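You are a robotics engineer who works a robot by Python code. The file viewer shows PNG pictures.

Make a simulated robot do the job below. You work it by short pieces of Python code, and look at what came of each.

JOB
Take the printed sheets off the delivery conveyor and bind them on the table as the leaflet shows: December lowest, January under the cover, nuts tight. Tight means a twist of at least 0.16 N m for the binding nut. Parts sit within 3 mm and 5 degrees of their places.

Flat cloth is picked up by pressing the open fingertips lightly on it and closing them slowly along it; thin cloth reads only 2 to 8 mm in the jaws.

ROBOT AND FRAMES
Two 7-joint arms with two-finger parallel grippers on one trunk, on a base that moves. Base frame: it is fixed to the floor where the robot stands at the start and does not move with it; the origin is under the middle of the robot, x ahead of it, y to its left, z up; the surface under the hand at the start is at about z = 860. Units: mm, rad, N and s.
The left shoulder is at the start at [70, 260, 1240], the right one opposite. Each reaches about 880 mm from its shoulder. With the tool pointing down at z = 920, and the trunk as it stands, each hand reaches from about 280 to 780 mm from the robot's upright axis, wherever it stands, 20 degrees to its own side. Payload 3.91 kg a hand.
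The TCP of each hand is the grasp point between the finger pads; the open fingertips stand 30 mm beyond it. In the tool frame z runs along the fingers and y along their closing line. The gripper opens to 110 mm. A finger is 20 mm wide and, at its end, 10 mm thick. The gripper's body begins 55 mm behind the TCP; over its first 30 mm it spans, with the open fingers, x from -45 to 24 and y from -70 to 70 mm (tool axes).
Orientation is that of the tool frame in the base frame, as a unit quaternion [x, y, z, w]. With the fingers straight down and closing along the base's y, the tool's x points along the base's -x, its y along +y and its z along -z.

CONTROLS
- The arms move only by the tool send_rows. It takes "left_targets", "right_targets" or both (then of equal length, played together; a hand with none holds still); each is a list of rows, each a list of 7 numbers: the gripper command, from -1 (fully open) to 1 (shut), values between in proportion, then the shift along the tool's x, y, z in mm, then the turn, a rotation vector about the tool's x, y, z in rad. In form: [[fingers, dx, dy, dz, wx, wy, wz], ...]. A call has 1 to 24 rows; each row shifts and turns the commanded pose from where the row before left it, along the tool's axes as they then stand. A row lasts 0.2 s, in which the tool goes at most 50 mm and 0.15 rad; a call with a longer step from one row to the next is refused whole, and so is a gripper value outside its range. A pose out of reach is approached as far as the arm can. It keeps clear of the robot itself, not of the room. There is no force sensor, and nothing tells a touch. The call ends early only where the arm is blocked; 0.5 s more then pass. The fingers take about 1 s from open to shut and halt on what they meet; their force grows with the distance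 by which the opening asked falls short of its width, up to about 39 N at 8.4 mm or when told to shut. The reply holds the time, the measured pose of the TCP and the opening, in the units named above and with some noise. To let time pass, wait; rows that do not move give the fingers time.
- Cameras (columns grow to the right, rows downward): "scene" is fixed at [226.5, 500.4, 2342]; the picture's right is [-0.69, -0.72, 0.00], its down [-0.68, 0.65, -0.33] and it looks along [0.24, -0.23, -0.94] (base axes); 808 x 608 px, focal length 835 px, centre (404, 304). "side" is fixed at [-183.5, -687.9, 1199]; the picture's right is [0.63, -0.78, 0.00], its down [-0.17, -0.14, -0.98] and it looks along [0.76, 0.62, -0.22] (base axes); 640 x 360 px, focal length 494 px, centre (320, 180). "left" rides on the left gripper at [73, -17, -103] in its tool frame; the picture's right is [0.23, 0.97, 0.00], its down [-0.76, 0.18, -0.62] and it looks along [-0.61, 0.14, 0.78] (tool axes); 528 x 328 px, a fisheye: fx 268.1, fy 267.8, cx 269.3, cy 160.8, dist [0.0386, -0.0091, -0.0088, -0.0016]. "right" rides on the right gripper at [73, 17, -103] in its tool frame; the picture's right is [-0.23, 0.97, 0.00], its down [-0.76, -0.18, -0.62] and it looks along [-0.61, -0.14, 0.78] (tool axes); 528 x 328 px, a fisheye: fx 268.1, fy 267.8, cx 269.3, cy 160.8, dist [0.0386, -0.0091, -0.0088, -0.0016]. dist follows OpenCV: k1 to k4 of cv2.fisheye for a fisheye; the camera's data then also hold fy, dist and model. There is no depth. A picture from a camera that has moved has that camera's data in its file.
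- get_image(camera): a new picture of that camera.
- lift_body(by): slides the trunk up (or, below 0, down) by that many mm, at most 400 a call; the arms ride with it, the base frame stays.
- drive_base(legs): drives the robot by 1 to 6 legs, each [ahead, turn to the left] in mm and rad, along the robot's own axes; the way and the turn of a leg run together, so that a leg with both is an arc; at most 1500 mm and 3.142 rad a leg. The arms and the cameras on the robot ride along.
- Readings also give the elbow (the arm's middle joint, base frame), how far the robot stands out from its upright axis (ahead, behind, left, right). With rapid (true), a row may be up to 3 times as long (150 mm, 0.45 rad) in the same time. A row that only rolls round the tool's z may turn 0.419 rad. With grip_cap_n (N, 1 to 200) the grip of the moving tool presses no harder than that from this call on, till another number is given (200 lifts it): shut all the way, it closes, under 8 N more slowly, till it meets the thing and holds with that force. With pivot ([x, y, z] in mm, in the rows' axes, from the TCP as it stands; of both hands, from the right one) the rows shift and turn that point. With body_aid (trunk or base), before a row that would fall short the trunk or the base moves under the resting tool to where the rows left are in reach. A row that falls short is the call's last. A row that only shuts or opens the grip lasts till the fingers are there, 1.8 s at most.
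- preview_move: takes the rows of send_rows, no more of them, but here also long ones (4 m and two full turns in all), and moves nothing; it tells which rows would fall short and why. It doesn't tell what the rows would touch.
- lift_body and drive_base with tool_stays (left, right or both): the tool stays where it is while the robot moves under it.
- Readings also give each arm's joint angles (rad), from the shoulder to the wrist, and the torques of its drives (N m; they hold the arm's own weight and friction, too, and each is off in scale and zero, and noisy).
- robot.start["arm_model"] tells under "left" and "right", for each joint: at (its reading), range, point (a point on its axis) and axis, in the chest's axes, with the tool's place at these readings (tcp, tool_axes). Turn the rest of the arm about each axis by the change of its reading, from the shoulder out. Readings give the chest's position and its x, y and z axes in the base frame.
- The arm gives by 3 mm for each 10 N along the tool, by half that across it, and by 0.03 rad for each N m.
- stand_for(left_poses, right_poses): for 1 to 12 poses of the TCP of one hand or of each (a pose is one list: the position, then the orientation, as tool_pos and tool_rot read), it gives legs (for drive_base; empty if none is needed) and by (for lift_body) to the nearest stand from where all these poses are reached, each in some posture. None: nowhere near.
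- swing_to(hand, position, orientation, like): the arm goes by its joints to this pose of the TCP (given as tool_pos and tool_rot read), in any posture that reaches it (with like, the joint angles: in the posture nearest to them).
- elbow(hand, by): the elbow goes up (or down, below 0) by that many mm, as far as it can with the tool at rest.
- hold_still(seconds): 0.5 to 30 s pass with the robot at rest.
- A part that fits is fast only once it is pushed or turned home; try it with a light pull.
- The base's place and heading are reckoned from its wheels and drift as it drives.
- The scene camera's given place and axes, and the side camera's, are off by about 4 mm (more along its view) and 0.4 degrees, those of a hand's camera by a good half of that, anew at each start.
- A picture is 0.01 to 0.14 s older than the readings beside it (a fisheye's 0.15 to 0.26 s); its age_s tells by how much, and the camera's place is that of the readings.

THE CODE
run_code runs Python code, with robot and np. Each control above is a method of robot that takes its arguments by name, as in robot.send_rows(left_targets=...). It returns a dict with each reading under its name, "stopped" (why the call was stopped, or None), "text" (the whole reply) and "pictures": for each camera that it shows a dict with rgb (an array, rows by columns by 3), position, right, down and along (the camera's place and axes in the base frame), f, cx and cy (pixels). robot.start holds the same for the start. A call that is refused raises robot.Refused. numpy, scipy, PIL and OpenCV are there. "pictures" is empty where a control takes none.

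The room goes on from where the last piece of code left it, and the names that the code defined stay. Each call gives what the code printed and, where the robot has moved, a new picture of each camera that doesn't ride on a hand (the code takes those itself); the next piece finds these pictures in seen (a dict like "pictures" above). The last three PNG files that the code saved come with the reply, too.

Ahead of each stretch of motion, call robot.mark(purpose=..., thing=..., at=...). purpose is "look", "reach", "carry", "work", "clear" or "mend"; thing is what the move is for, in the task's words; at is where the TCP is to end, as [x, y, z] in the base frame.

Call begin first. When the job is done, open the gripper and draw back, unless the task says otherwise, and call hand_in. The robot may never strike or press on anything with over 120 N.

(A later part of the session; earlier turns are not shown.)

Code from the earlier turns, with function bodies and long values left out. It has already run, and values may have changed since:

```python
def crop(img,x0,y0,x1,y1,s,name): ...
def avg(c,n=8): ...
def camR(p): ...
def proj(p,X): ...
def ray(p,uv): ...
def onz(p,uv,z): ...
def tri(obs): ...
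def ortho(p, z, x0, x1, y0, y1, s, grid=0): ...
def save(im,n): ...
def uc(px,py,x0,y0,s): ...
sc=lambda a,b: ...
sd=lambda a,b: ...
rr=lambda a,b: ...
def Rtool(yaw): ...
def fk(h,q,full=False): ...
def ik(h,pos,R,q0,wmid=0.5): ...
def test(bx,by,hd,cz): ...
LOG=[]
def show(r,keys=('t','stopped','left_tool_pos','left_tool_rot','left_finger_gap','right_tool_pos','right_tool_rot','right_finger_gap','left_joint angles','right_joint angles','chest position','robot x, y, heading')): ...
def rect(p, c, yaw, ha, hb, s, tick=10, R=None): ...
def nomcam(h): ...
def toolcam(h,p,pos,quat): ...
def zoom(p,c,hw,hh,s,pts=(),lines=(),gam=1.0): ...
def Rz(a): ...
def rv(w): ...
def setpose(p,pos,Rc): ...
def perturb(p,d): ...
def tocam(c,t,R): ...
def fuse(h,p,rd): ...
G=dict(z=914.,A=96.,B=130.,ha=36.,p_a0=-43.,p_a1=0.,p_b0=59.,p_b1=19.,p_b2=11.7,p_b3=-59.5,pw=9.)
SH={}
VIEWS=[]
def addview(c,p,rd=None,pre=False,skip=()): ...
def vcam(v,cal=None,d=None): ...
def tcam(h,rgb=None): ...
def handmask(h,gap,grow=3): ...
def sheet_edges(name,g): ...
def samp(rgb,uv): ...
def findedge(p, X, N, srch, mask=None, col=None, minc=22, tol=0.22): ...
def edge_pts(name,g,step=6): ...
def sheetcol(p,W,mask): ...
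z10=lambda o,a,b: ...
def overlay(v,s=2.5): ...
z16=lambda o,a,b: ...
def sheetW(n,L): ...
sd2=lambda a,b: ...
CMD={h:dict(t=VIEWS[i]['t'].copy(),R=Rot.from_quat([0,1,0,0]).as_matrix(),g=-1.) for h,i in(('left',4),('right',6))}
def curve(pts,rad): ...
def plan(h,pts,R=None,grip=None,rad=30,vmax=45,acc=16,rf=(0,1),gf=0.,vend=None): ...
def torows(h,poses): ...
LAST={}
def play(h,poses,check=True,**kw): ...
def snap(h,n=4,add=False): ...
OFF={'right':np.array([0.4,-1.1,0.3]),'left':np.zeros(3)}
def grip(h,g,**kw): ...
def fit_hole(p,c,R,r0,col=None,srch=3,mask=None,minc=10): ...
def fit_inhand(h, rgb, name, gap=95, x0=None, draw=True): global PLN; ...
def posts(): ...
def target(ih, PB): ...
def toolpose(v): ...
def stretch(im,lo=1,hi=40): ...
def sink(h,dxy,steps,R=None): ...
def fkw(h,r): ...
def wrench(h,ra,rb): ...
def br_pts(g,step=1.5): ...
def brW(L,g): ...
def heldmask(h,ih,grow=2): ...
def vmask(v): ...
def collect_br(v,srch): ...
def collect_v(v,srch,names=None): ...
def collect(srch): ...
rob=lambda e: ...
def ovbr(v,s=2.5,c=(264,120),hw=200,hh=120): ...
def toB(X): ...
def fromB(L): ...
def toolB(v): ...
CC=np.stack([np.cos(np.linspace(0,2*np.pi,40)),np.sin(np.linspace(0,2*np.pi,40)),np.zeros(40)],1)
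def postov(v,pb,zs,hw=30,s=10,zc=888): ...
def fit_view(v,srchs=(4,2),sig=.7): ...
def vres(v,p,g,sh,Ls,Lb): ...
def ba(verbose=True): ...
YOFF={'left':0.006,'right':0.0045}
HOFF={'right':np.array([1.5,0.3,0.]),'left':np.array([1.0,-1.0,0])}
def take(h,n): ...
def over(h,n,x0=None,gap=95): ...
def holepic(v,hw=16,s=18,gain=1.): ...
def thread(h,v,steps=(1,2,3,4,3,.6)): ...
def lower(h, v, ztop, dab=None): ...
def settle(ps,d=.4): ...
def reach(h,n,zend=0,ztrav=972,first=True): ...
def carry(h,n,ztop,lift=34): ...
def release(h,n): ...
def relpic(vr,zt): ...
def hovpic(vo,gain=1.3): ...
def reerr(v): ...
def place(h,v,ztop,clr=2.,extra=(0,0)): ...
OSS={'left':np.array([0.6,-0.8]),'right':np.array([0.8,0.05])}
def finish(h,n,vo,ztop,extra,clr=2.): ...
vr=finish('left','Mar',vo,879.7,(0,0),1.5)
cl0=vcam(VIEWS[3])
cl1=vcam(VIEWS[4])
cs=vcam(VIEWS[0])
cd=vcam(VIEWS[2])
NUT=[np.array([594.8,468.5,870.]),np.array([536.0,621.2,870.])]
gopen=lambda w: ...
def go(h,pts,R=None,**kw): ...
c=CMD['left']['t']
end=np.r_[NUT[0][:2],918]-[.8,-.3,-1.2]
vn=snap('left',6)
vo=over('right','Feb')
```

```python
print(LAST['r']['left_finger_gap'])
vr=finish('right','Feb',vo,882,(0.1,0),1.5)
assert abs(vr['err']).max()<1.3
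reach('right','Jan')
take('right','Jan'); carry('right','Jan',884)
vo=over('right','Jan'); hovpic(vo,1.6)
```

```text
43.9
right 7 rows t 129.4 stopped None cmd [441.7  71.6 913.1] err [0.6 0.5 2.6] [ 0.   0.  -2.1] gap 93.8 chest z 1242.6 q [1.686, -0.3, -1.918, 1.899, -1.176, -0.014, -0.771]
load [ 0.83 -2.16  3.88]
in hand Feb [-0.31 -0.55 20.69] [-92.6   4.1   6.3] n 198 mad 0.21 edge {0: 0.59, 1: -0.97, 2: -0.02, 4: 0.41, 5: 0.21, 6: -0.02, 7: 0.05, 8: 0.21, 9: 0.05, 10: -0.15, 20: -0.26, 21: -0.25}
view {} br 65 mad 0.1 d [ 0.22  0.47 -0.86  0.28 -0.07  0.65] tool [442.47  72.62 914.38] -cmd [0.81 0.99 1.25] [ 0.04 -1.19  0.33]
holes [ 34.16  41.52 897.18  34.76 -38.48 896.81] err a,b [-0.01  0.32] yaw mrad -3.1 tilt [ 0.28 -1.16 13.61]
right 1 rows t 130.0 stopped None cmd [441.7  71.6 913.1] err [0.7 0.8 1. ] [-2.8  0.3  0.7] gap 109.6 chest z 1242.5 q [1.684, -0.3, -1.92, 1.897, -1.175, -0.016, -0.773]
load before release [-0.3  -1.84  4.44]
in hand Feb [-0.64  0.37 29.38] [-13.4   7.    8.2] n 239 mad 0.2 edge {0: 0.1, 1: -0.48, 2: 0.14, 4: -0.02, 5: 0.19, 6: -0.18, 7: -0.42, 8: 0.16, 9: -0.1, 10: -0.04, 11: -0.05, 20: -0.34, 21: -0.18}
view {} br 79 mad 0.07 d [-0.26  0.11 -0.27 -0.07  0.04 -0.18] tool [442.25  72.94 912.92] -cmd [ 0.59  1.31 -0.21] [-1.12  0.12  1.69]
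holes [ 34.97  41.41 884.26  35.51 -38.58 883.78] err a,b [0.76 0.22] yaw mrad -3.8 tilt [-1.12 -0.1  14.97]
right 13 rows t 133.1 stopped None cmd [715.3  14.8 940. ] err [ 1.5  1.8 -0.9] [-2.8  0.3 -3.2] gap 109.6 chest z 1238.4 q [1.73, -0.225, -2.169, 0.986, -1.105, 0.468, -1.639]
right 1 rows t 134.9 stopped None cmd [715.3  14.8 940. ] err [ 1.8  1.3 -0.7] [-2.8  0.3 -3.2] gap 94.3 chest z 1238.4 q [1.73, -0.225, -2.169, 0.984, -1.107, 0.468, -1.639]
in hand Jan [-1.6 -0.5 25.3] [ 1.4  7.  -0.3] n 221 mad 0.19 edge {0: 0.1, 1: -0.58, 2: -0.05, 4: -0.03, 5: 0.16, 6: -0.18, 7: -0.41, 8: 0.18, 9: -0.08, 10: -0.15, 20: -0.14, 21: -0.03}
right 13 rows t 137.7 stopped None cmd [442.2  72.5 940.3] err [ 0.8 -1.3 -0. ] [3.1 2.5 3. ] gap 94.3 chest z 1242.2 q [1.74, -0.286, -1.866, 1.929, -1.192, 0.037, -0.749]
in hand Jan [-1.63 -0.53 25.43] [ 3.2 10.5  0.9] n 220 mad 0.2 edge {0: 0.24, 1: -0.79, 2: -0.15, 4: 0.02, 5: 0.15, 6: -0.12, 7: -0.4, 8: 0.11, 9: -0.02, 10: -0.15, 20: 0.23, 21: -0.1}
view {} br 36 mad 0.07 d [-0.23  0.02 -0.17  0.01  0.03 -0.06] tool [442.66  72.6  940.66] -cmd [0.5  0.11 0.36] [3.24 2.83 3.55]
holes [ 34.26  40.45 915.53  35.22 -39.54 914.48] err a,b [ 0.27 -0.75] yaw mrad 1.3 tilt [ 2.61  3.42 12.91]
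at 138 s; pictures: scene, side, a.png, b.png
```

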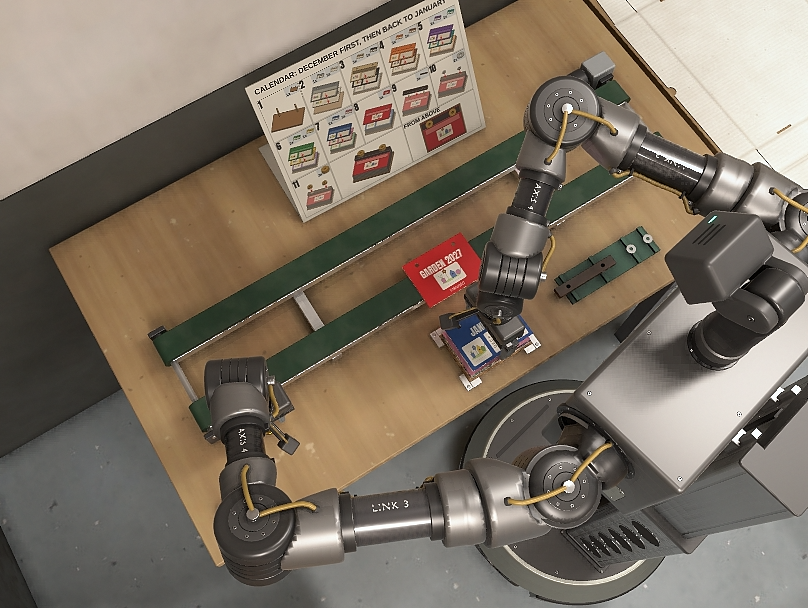

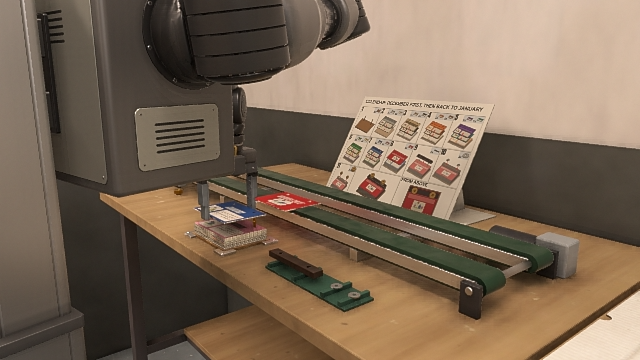

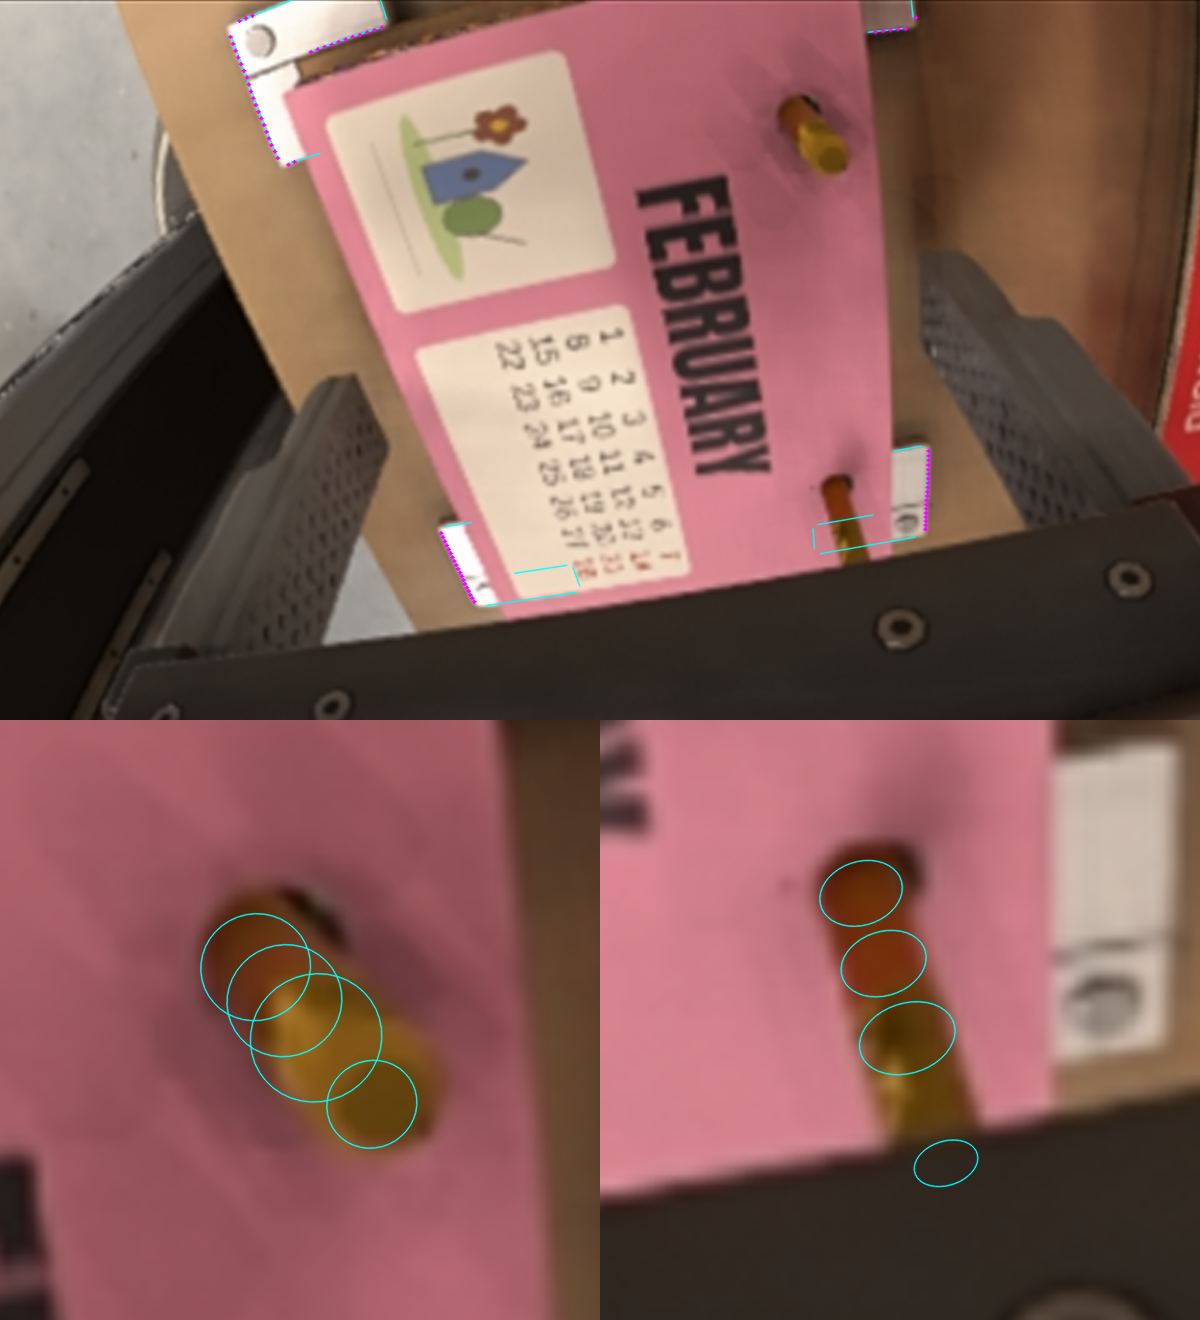

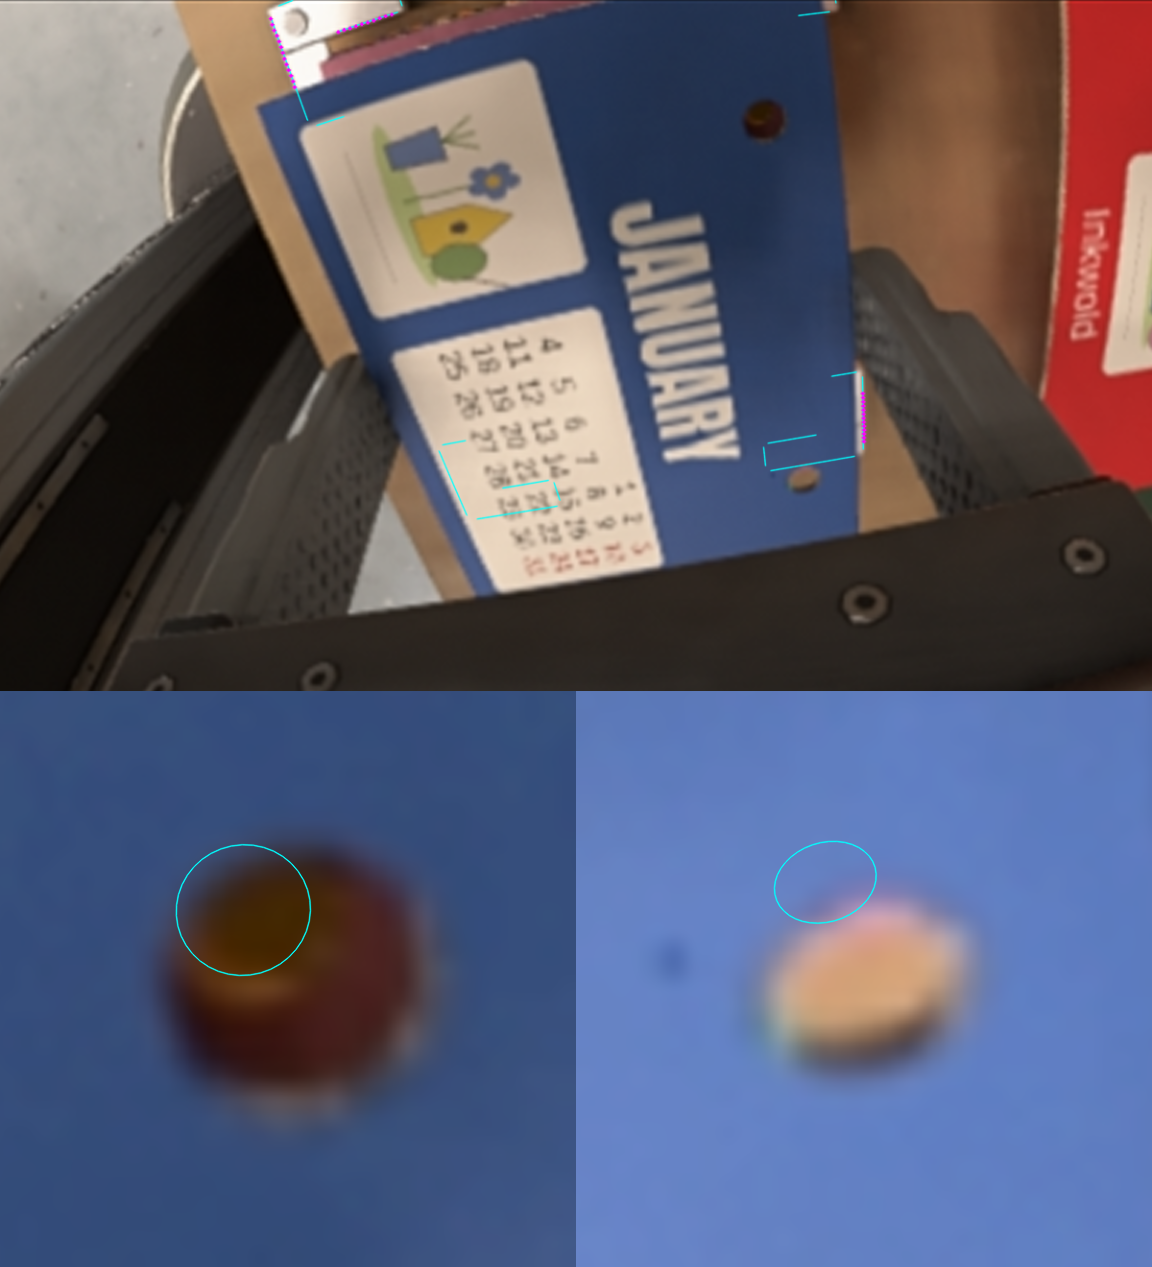

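```python
OSS['right']=np.array([0.75,0.5])
vr=finish('right','Jan',vo,884,(0.35,-.2),1.5)
assert abs(vr['err']).max()<1.4
reach('right','Cov')
take('right','Cov'); carry('right','Cov',886)
vo=over('right','Cov'); hovpic(vo,1.4)
```

```text
right 7 rows t 139.3 stopped None cmd [442.2  72.8 915.6] err [ 0.3 -0.8  1.9] [1.5 1.3 3.1] gap 94.3 chest z 1242.2 q [1.691, -0.297, -1.911, 1.904, -1.176, -0.01, -0.766]
load [1.67 0.12 1.13]
in hand Jan [-1.64 -0.51 25.34] [2.  8.5 0.8] n 209 mad 0.22 edge {0: 0.11, 1: -1.04, 2: -0.26, 4: 0.03, 5: 0.13, 6: -0.16, 7: -0.37, 8: 0.11, 9: 0.01, 10: -0.2, 20: -0.38, 21: 0.1}
view {} br 47 mad 0.08 d [-0.34  1.18  0.28  0.1   0.07  0.23] tool [442.17  72.85 917.67] -cmd [-0.04  0.03  2.03] [2.14 0.43 4.97]
holes [ 33.8   40.58 892.64  34.78 -39.41 891.8 ] err a,b [-0.18 -0.61] yaw mrad 1.6 tilt [ 2.01  0.85 13.02]
right 1 rows t 140.0 stopped None cmd [442.2  72.8 915.6] err [ 0.8 -0.8  0.7] [0.  0.  3.1] gap 110.1 chest z 1241.4 q [1.689, -0.298, -1.915, 1.902, -1.176, -0.012, -0.768]
load before release [ 0.51 -1.32  2.55]
in hand Jan [-1.65  0.43 29.65] [-13.8   3.3   6.4] n 232 mad 0.28 edge {0: 0.31, 1: -0.3, 2: -0.19, 4: 0.0, 5: 0.27, 6: -0.5, 7: -0.69, 8: -0.0, 9: -0.14, 10: -0.08, 20: -0.11, 21: 0.2}
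view {} br 79 mad 0.09 d [-0.81  0.99 -1.45  0.05  0.08 -0.34] tool [441.92  73.25 915.02] -cmd [-0.29  0.43 -0.62] [0.93 0.19 4.69]
holes [ 34.67  40.7  886.01  35.18 -39.3  885.67] err a,b [ 0.45 -0.5 ] yaw mrad -4.2 tilt [ 0.87  0.37 12.73]
right 10 rows t 142.3 stopped None cmd [578.   43.4 940. ] err [0.3 0.4 0.1] [ 1.3 -1.6 -1.1] gap 110.1 chest z 1241.5 q [1.744, -0.145, -1.951, 1.592, -1.159, 0.162, -1.199]
right 1 rows t 143.9 stopped None cmd [578.   43.4 940. ] err [0.8 2.  0.6] [ 0.   0.  -1.1] gap 94.4 chest z 1241.5 q [1.744, -0.148, -1.953, 1.587, -1.161, 0.164, -1.201]
in hand Cov [-1.71 -0.31 26.49] [-6.2 -2.8  2.2] n 113 mad 0.14 edge {0: 0.16, 1: 0.01, 2: -0.05, 20: 0.03, 21: -0.11}
right 10 rows t 146.2 stopped None cmd [442.   72.6 941.5] err [-0.4 -1.7  1.1] [ 1.3 -1.5  0.5] gap 94.5 chest z 1240.0 q [1.74, -0.284, -1.855, 1.936, -1.204, 0.035, -0.74]
in hand Cov [-1.57 -0.31 26.48] [-8.2 -2.9  2.9] n 120 mad 0.17 edge {0: 0.14, 1: 0.02, 2: -0.03, 20: 0.25, 21: -0.16}
view {} br 26 mad 0.07 d [ 0.08  1.6  -0.07  0.19 -0.01 -0.11] tool [441.74  72.79 941.93] -cmd [-0.26  0.15  0.44] [ 2.16 -2.02  0.13]
holes [ 33.78  40.41 915.77  34.5  -39.59 915.8 ] err a,b [-0.33 -0.79] yaw mrad -1.6 tilt [ 2.52 -1.55 12.  ]
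at 146 s; pictures: scene, side, a.png, b.png
```

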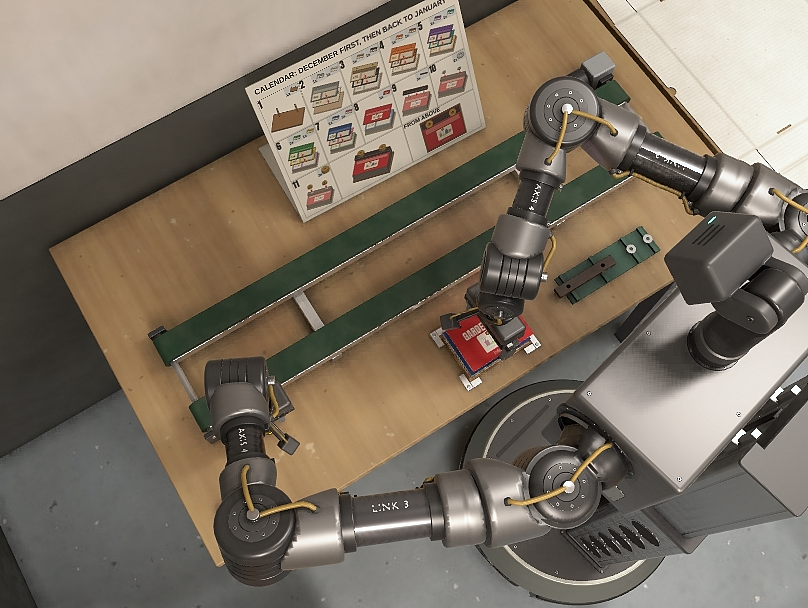

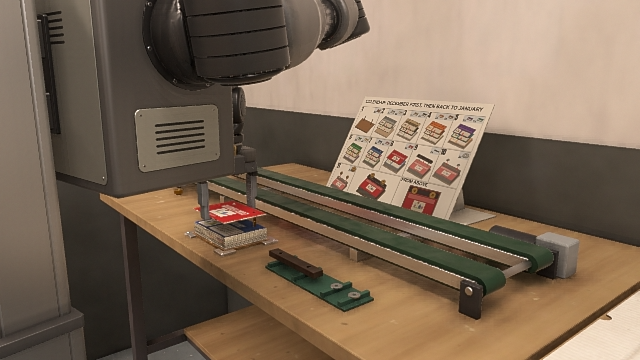

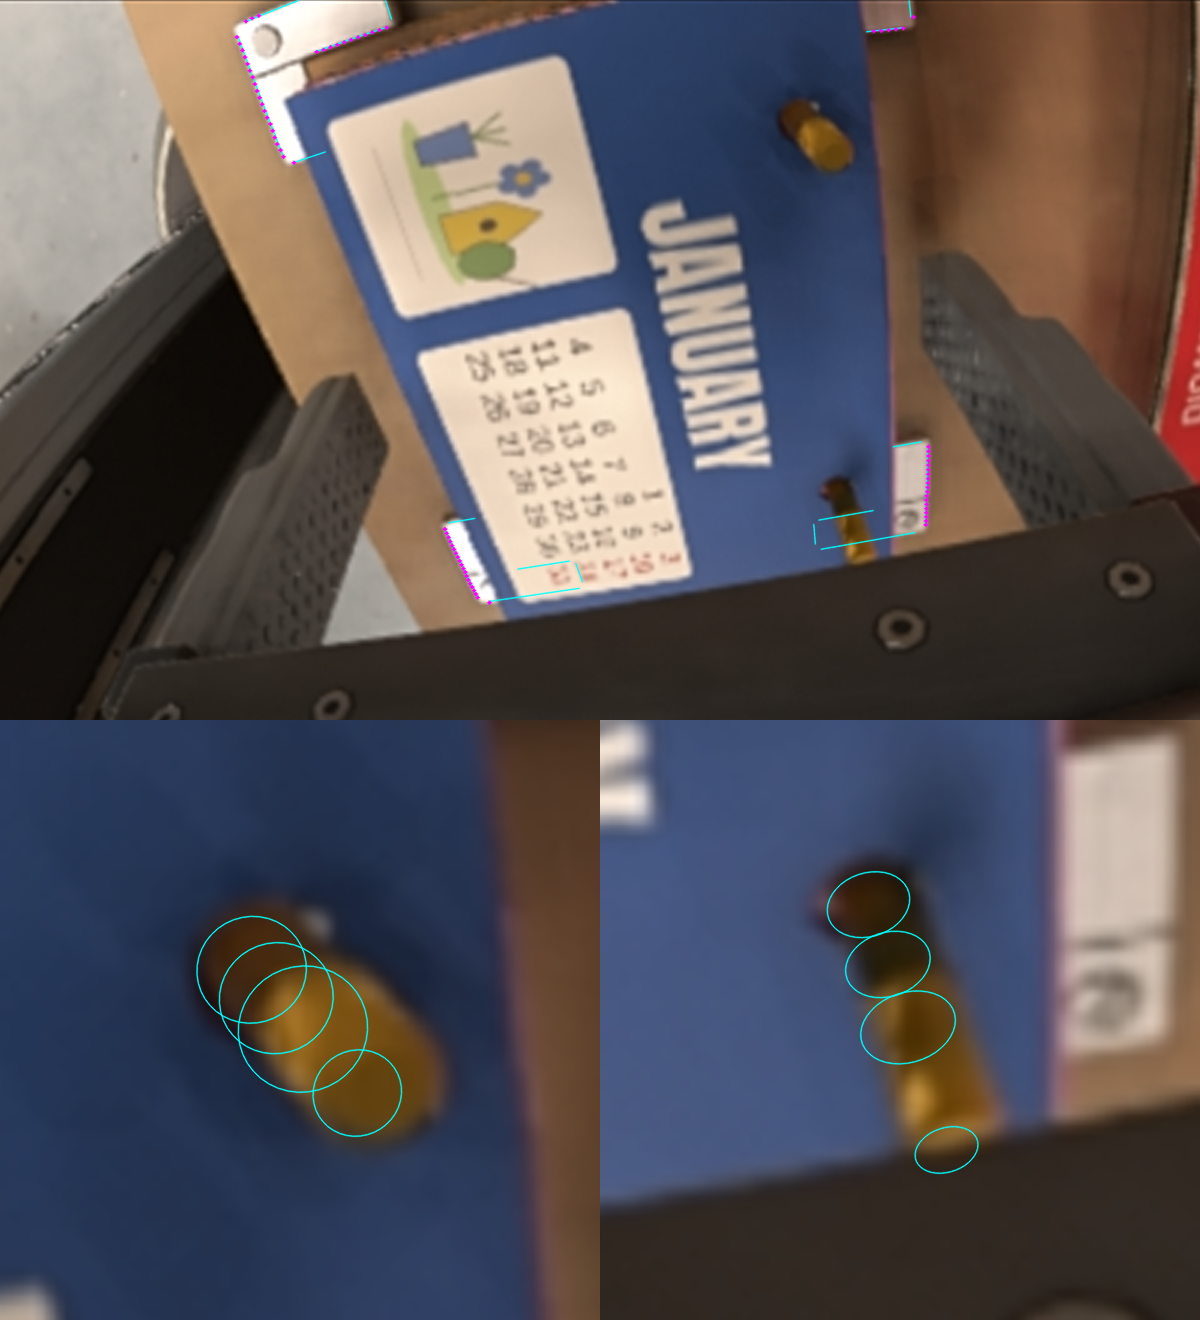

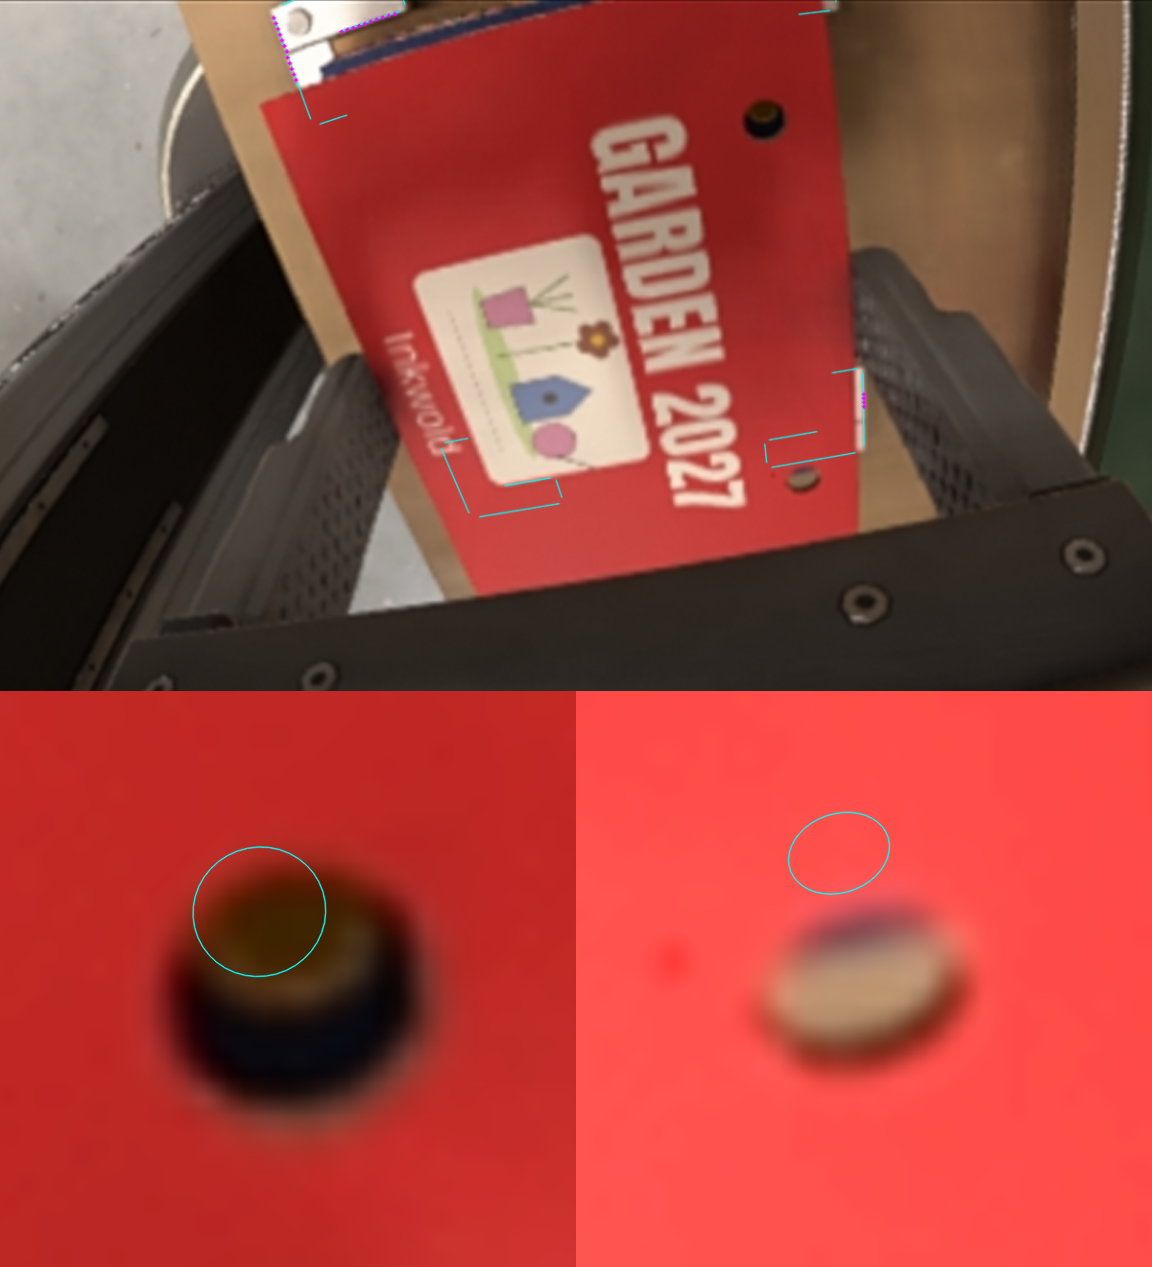

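```python
PT=np.array([[34.5,41.2,0],[35.35,-38.8,0]])
OSS['right']=np.array([0.3,0.4])
vr=finish('right','Cov',vo,886,(0.,-.5),1.5)
cr0=vcam(VIEWS[5]); cr1=vcam(VIEWS[6]); cs=vcam(VIEWS[1]); cH=vcam(VIEWS[7]); cG=vcam(VIEWS[8]); cO=vcam([x for x in VIEWS if 'Oct' in x['obs'] and x['c']=='right'][0])
u25=lambda a,b:uc(a,b,0,0,2.5)
SA=tri([(cs,sc(674,905)),(cr0,rr(491,196)),(cr1,u25(558,61)),(cH,u25(177,53))]); SB=tri([(cs,sc(811,820)),(cr0,rr(393,201)),(cr1,u25(423,74)),(cH,u25(276,259))]); print(SA,SB)
W1=tri([(cr0,rr(318,201)),(cr1,u25(326,88)),(cO,u25(155,73)),(cG,u25(343,441))]); W2=tri([(cr0,rr(278,205)),(cr1,u25(273,98)),(cO,u25(206,185))]); print(W1,W2)
SC=(SA[0]+SB[0])/2; d=SA[0]-SB[0]; syaw=np.arctan2(-d[0],d[1]); print(SC,np.linalg.norm(d),np.degrees(syaw),toB(SC),toB(W1[0]),toB(W2[0]))
save(np.vstack([rect(c,SC,syaw,35,80,8) for c in(cs,cH)]),'b.png')
cd=vcam(VIEWS[2]); save(np.hstack([zoom(cd,proj(cd,SC),38,26,12)[0],zoom(cd,proj(cd,(W1[0]+W2[0])/2),30,26,12)[0]]),'c.png')
```

```text
right 6 rows t 147.7 stopped None cmd [442.5  72.6 917.6] err [ 0.1 -0.1  1.7] [ 2.8 -0.3 -1. ] gap 94.5 chest z 1240.0 q [1.693, -0.293, -1.901, 1.906, -1.187, -0.009, -0.764]
load [2.11 0.37 0.64]
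in hand Cov [-1.79 -0.23 26.7 ] [-2.6 14.7  2.9] n 111 mad 0.12 edge {0: -0.02, 1: -0.03, 2: -0.07, 20: -0.43, 21: 0.03}
view {} br 71 mad 0.06 d [ 0.72  0.62 -1.21 -0.13 -0.07 -0.45] tool [443.64  72.88 918.2 ] -cmd [1.16 0.33 0.65] [ 2.41 -0.22 -1.67]
holes [ 35.66  40.65 892.27  36.38 -39.33 890.9 ] err a,b [ 1.09 -0.54] yaw mrad -1.7 tilt [ 2.41  0.26 11.79]
right 1 rows t 148.3 stopped None cmd [442.5  72.6 917.6] err [0.  0.2 1.3] [ 1.5  1.3 -2.3] gap 109.9 chest z 1239.9 q [1.691, -0.293, -1.901, 1.904, -1.187, -0.007, -0.766]
load before release [0.64 0.88 1.49]
in hand Cov [-2.01 -0.18 30.95] [-6.2  2.1  2.4] n 130 mad 0.18 edge {0: 0.03, 1: 0.02, 2: -0.09, 20: -0.89, 21: -0.05}
view {} br 83 mad 0.07 d [ 0.29  0.34 -1.12 -0.09 -0.03 -0.39] tool [443.08  72.87 917.98] -cmd [0.61 0.32 0.43] [ 1.79  0.97 -2.12]
holes [ 35.14  40.31 887.35  35.85 -39.69 887.06] err a,b [ 0.57 -0.89] yaw mrad -1.7 tilt [ 1.56  1.31 11.35]
(array([ 404.69, -110.35,  878.49]), [array([-0.3, -0.1]), array([-0.1, -0. ]), array([-0.4, -0.3]), array([-0.1, -0.3])]) (array([ 388.43, -189.02,  878.38]), [array([-0.1,  0. ]), array([-0.1, -0.2]), array([-0.1,  0.2]), array([-0.2, -0.1])])
(array([ 373.52, -257.09,  870.53]), [array([-0.3,  0.1]), array([-0.5, -0.3]), array([-1.9, -0.4]), array([ 1.7, -1.2])]) (array([ 366.02, -296.78,  868.92]), [array([-0.4, -0.1]), array([0.2, 0.1]), array([-0.1, -0.6])])
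[ 396.56 -149.68  878.44] 80.33315574095403 -11.68284811671603 [   0.5  -225.41  878.44] [  -0.03 -335.26  870.53] [   0.78 -375.65  868.92]
at 148 s; pictures: scene, side, a.png, b.png, c.png
```

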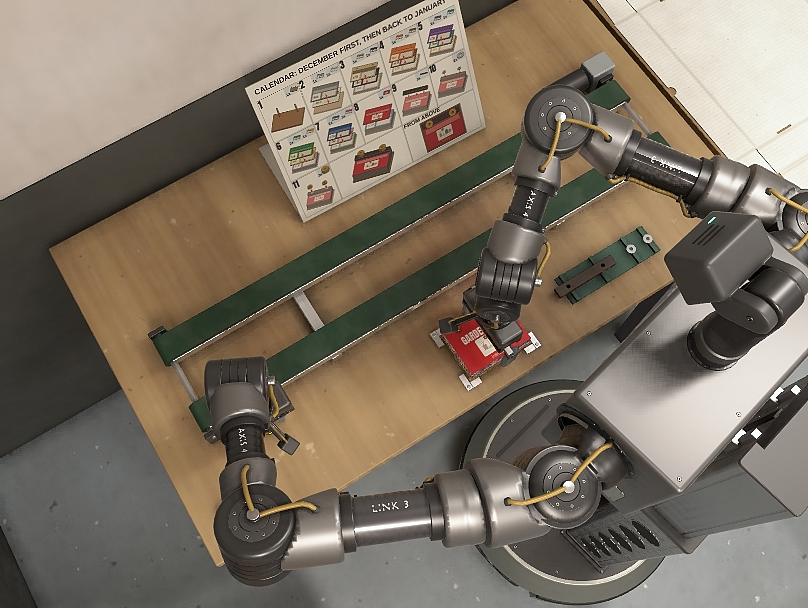

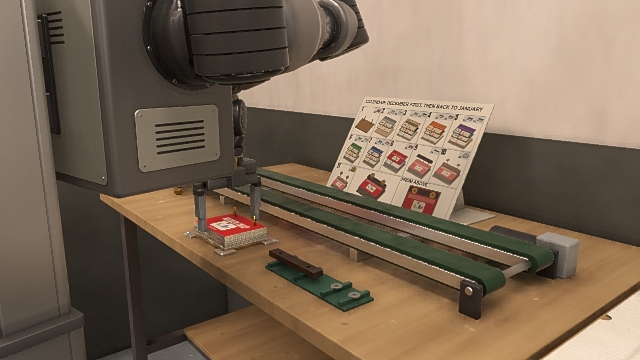

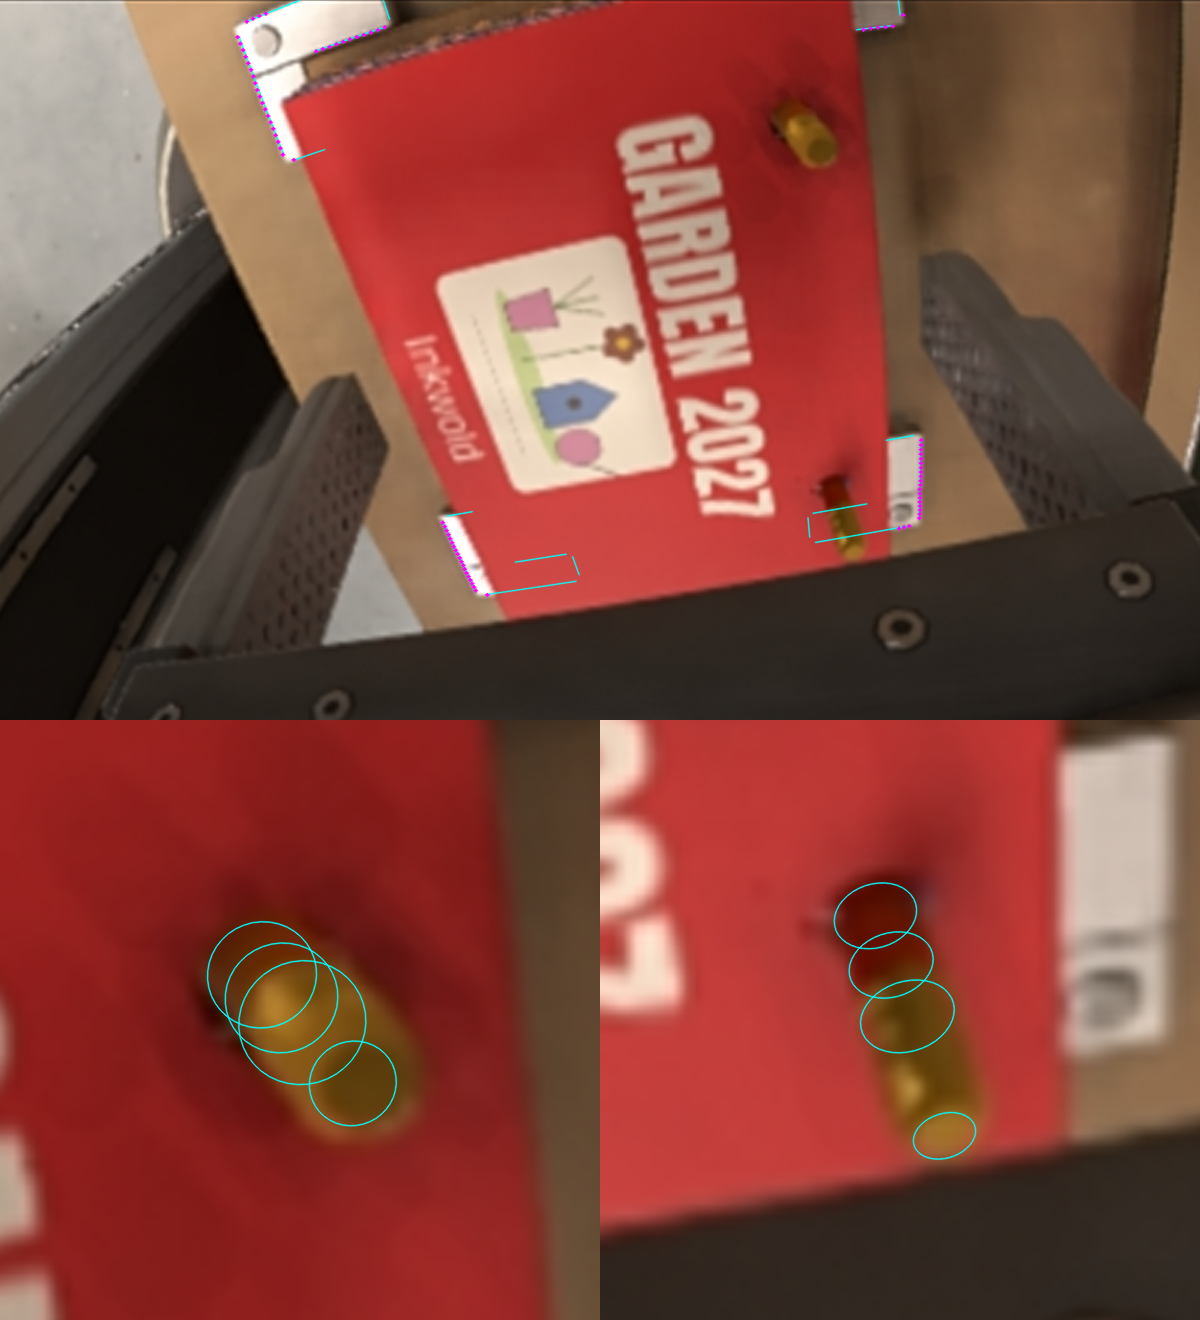

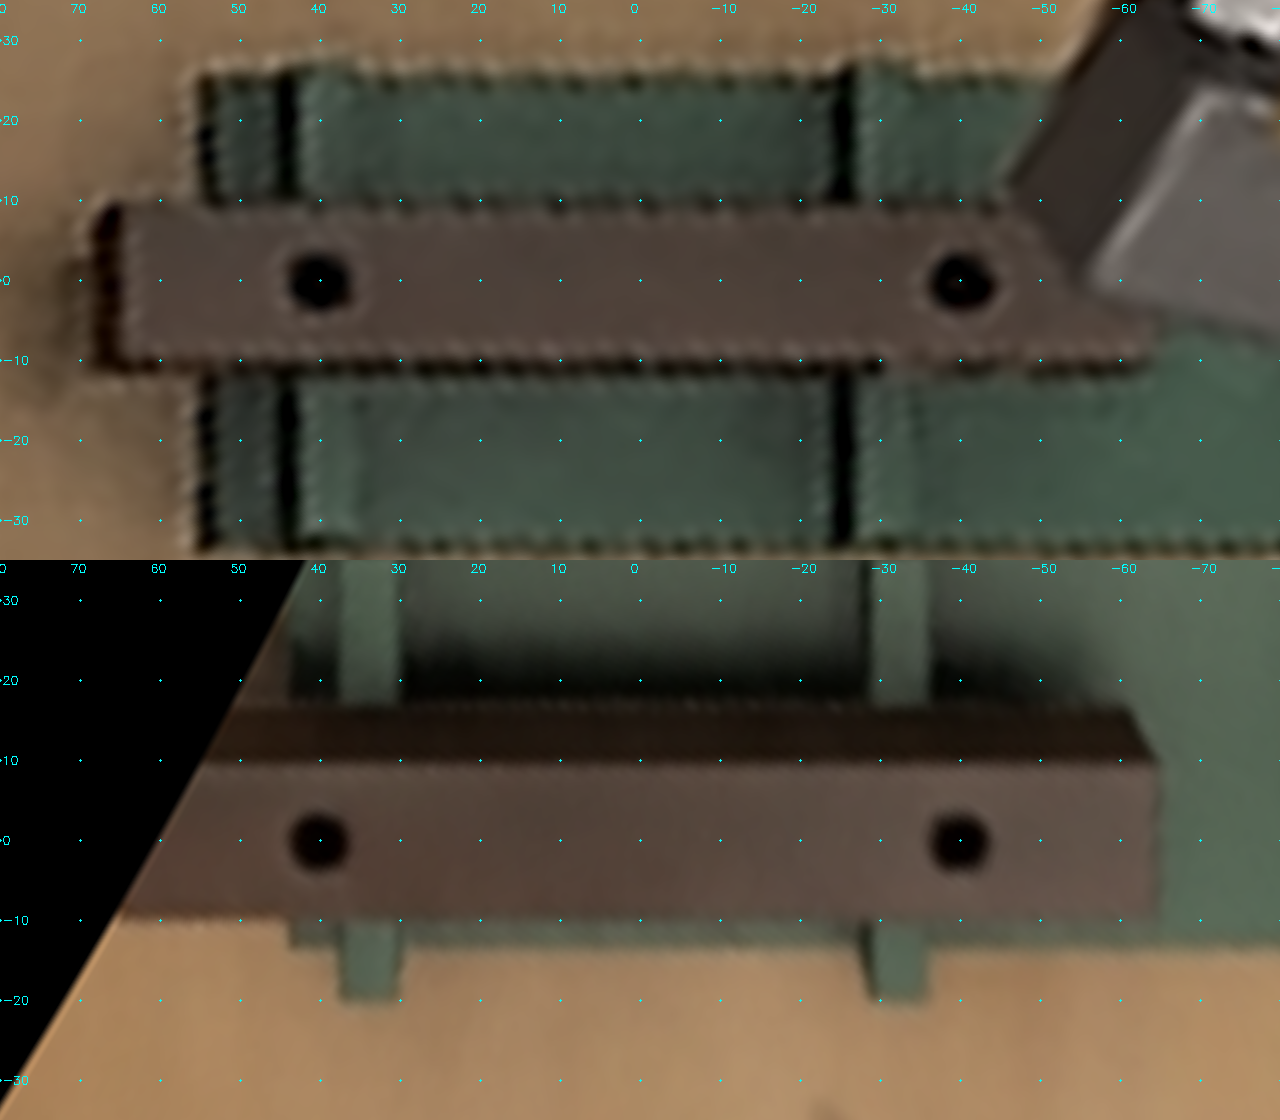

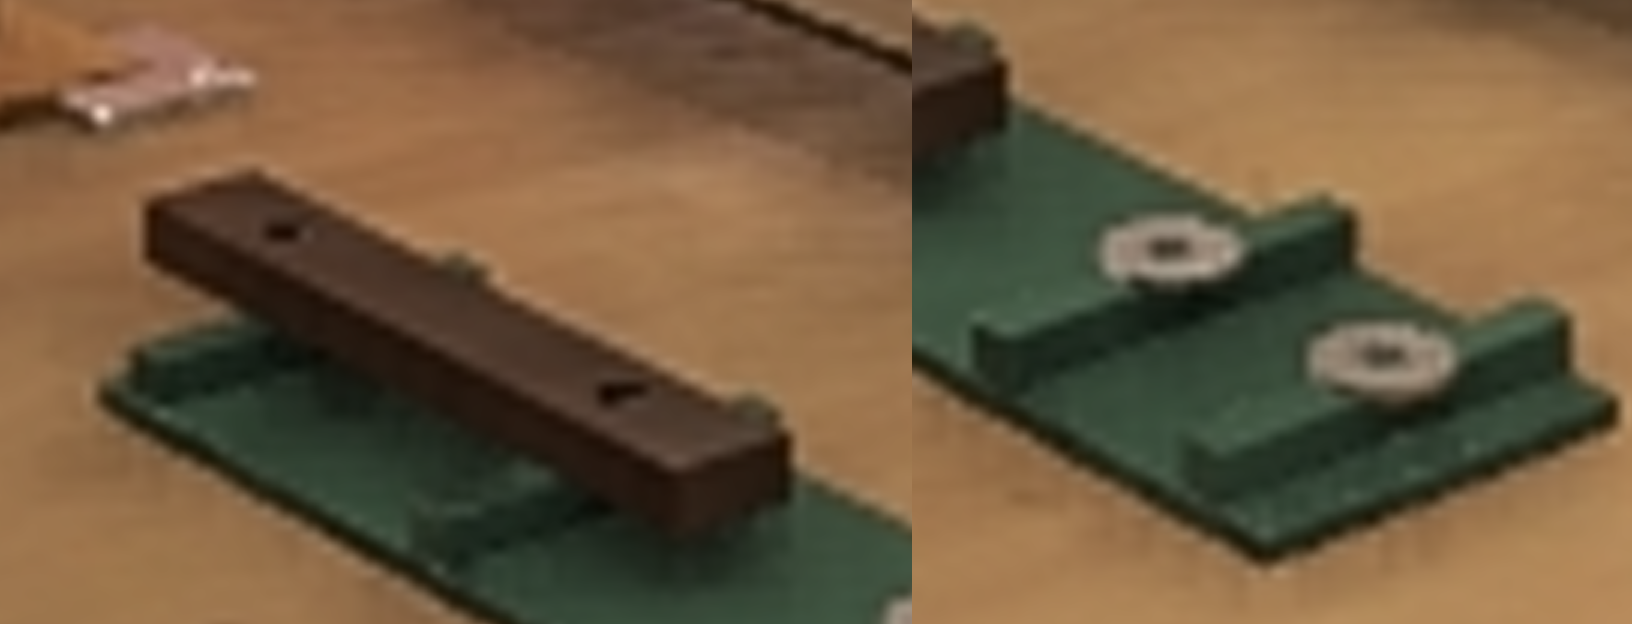

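```python
r=LAST['r']; by=G['byaw']
PW=fromB(PT)
def test2(cz):
    o=np.array([120,0,cz])
    for h,L in(('right',[(SC[:2],901,0),(SC[:2],960,0),(PW.mean(0)[:2],918,0),(PW.mean(0)[:2],965,0)]+[(p[:2],z,a) for a in(1.57,-1.57) for p,z in((W1[0],896),(W2[0],896),(W2[0],950),(PW[0],928),(PW[1],928))]),
               ('left',[(NUT[0][:2],892,1.57),(NUT[1][:2],892,1.57),(PW[0][:2],930,0),(PW[1][:2],930,0),(PW[1][:2],965,0)])):
        for xy,z,a in L:
            q0=np.array(r[h+'_joint angles']); q0[6]=-.8-a if h=='right' else 1.5
            q,e=ik(h,np.r_[xy,z]-o,Rtool(by+a),q0); print(h,np.r_[xy,z].round(0),a,q,round(e,1),'elbow',(fk(h,q,True)[2][3]+o).round(0))
test2(1340)
```

```text
right [ 397. -150.  901.] 0 [ 1.39  0.18 -2.24  2.3  -1.13 -0.58 -0.88] 0.0 elbow [ 557. -303. 1255.]
right [ 397. -150.  960.] 0 [ 1.59  0.11 -2.24  2.46 -1.1  -0.49 -0.71] 0.0 elbow [ 569. -278. 1326.]
right [477.  65. 918.] 0 [ 1.44 -0.26 -2.02  1.66 -1.17 -0.16 -1.03] 0.0 elbow [ 544. -138. 1279.]
right [477.  65. 965.] 0 [ 1.58 -0.26 -2.    1.76 -1.14 -0.07 -0.93] 0.0 elbow [ 548. -135. 1330.]
right [ 374. -257.  896.] 1.57 [ 1.3   0.59 -2.22  2.42 -1.15 -0.74 -2.77] 0.0 elbow [ 501. -451. 1234.]
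right [ 366. -297.  896.] 1.57 [ 1.24  0.8  -2.14  2.42 -1.16 -0.75 -2.97] 0.0 elbow [ 451. -513. 1231.]
right [ 366. -297.  950.] 1.57 [ 1.63  0.64 -2.57  2.51 -0.82 -0.65 -2.94] 12.7 elbow [ 504. -473. 1332.]
right [485. 104. 928.] 1.57 [ 1.48 -0.36 -2.03  1.52 -1.14 -0.07 -2.62] 0.0 elbow [ 532. -102. 1295.]
right [469.  26. 928.] 1.57 [ 1.51 -0.19 -2.07  1.83 -1.11 -0.18 -2.52] 0.0 elbow [ 555. -163. 1301.]
right [ 374. -257.  896.] -1.57 [ 1.31  0.58 -2.24  2.42 -1.14 -0.74  0.37] 0.0 elbow [ 503. -448. 1236.]
right [ 366. -297.  896.] -1.57 [ 1.26  0.79 -2.17  2.42 -1.13 -0.75  0.17] 0.0 elbow [ 455. -511. 1235.]
right [ 366. -297.  950.] -1.57 [ 1.63  0.64 -2.57  2.51 -0.82 -0.65  0.2 ] 12.7 elbow [ 504. -473. 1332.]
right [485. 104. 928.] -1.57 [ 1.44 -0.34 -1.99  1.51 -1.19 -0.1   0.5 ] 0.0 elbow [ 532. -106. 1284.]
right [469.  26. 928.] -1.57 [ 1.48 -0.18 -2.05  1.82 -1.14 -0.19  0.61] 0.0 elbow [ 555. -167. 1295.]
left [595. 468. 892.] 1.57 [ 1.29  0.99 -1.8   1.51 -1.09 -0.12  1.86] 0.0 elbow [ 410.  561. 1268.]
left [536. 621. 892.] 1.57 [ 1.14  1.23 -1.66  1.29 -1.06 -0.01  1.43] 0.0 elbow [ 332.  606. 1273.]
left [485. 104. 930.] 0 [ 1.51  0.17 -2.11  2.07 -1.1  -0.3   1.64] 0.0 elbow [ 566.  296. 1303.]
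left [469.  26. 930.] 0 [ 1.5  -0.05 -2.08  1.96 -1.12 -0.25  1.77] 0.0 elbow [ 564.  213. 1300.]
left [469.  26. 965.] 0 [ 1.6  -0.06 -2.06  2.04 -1.11 -0.18  1.84] 0.0 elbow [ 566.  210. 1338.]
at 148 s; pictures: none, as the robot has not moved
```

```python
c=CMD['right']['t']; z0=LAST['r']['chest position'][2]
robot.mark(purpose='clear',thing='cover sheet',at=[c[0],c[1],c[2]+150])
r=robot.lift_body(by=150,tool_stays='left'); LOG.append(r); LAST['r']=r; show(r)
dz=r['chest position'][2]-z0; print(dz,np.array(r['right_tool_pos'])-c,np.array(r['left_tool_pos'])-CMD['left']['t'])
vv=snap('right',6); vv['usebr']=True; vv['skip']=set(SH); CMD['right']['t']=c+[0,0,dz]
fit_view(vv,sig=1.0)
save(zoom(vv,(264,164),264,164,2.5)[0],'a.png')
save(zoom(avg('side',6),(240,225),55,42,12)[0],'b.png')
```

```text
t 151.1
stopped None
left_tool_pos [595.0, 468.5, 918.1]
left_tool_rot [0.101, 0.995, -0.001, -0.001]
left_finger_gap 43.9
right_tool_pos [442.8, 72.3, 1067.1]
right_tool_rot [0.773, 0.635, 0.002, -0.001]
right_finger_gap 109.9
left_joint angles [1.438, 0.916, -2.171, 1.485, -0.864, -0.023, 1.951]
right_joint angles [1.703, -0.297, -1.908, 1.911, -1.175, -0.003, -0.759]
chest position [119.5, 0.1, 1387.8]
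robot x, y, heading [118.7, 2.8, 0.002]
147.89999999999986 [  0.33  -0.25 149.54] [ 1.  -0.3 -1.1]
view {} br 92 mad 0.09 d [ 0.32  0.34  0.25  0.07 -0.13 -0.1 ] tool [ 442.92   72.36 1067.6 ] -cmd [ 0.45 -0.19  2.14] [ 2.58 -1.46 -2.35]
at 151 s; pictures: scene, side, a.png, b.png
```

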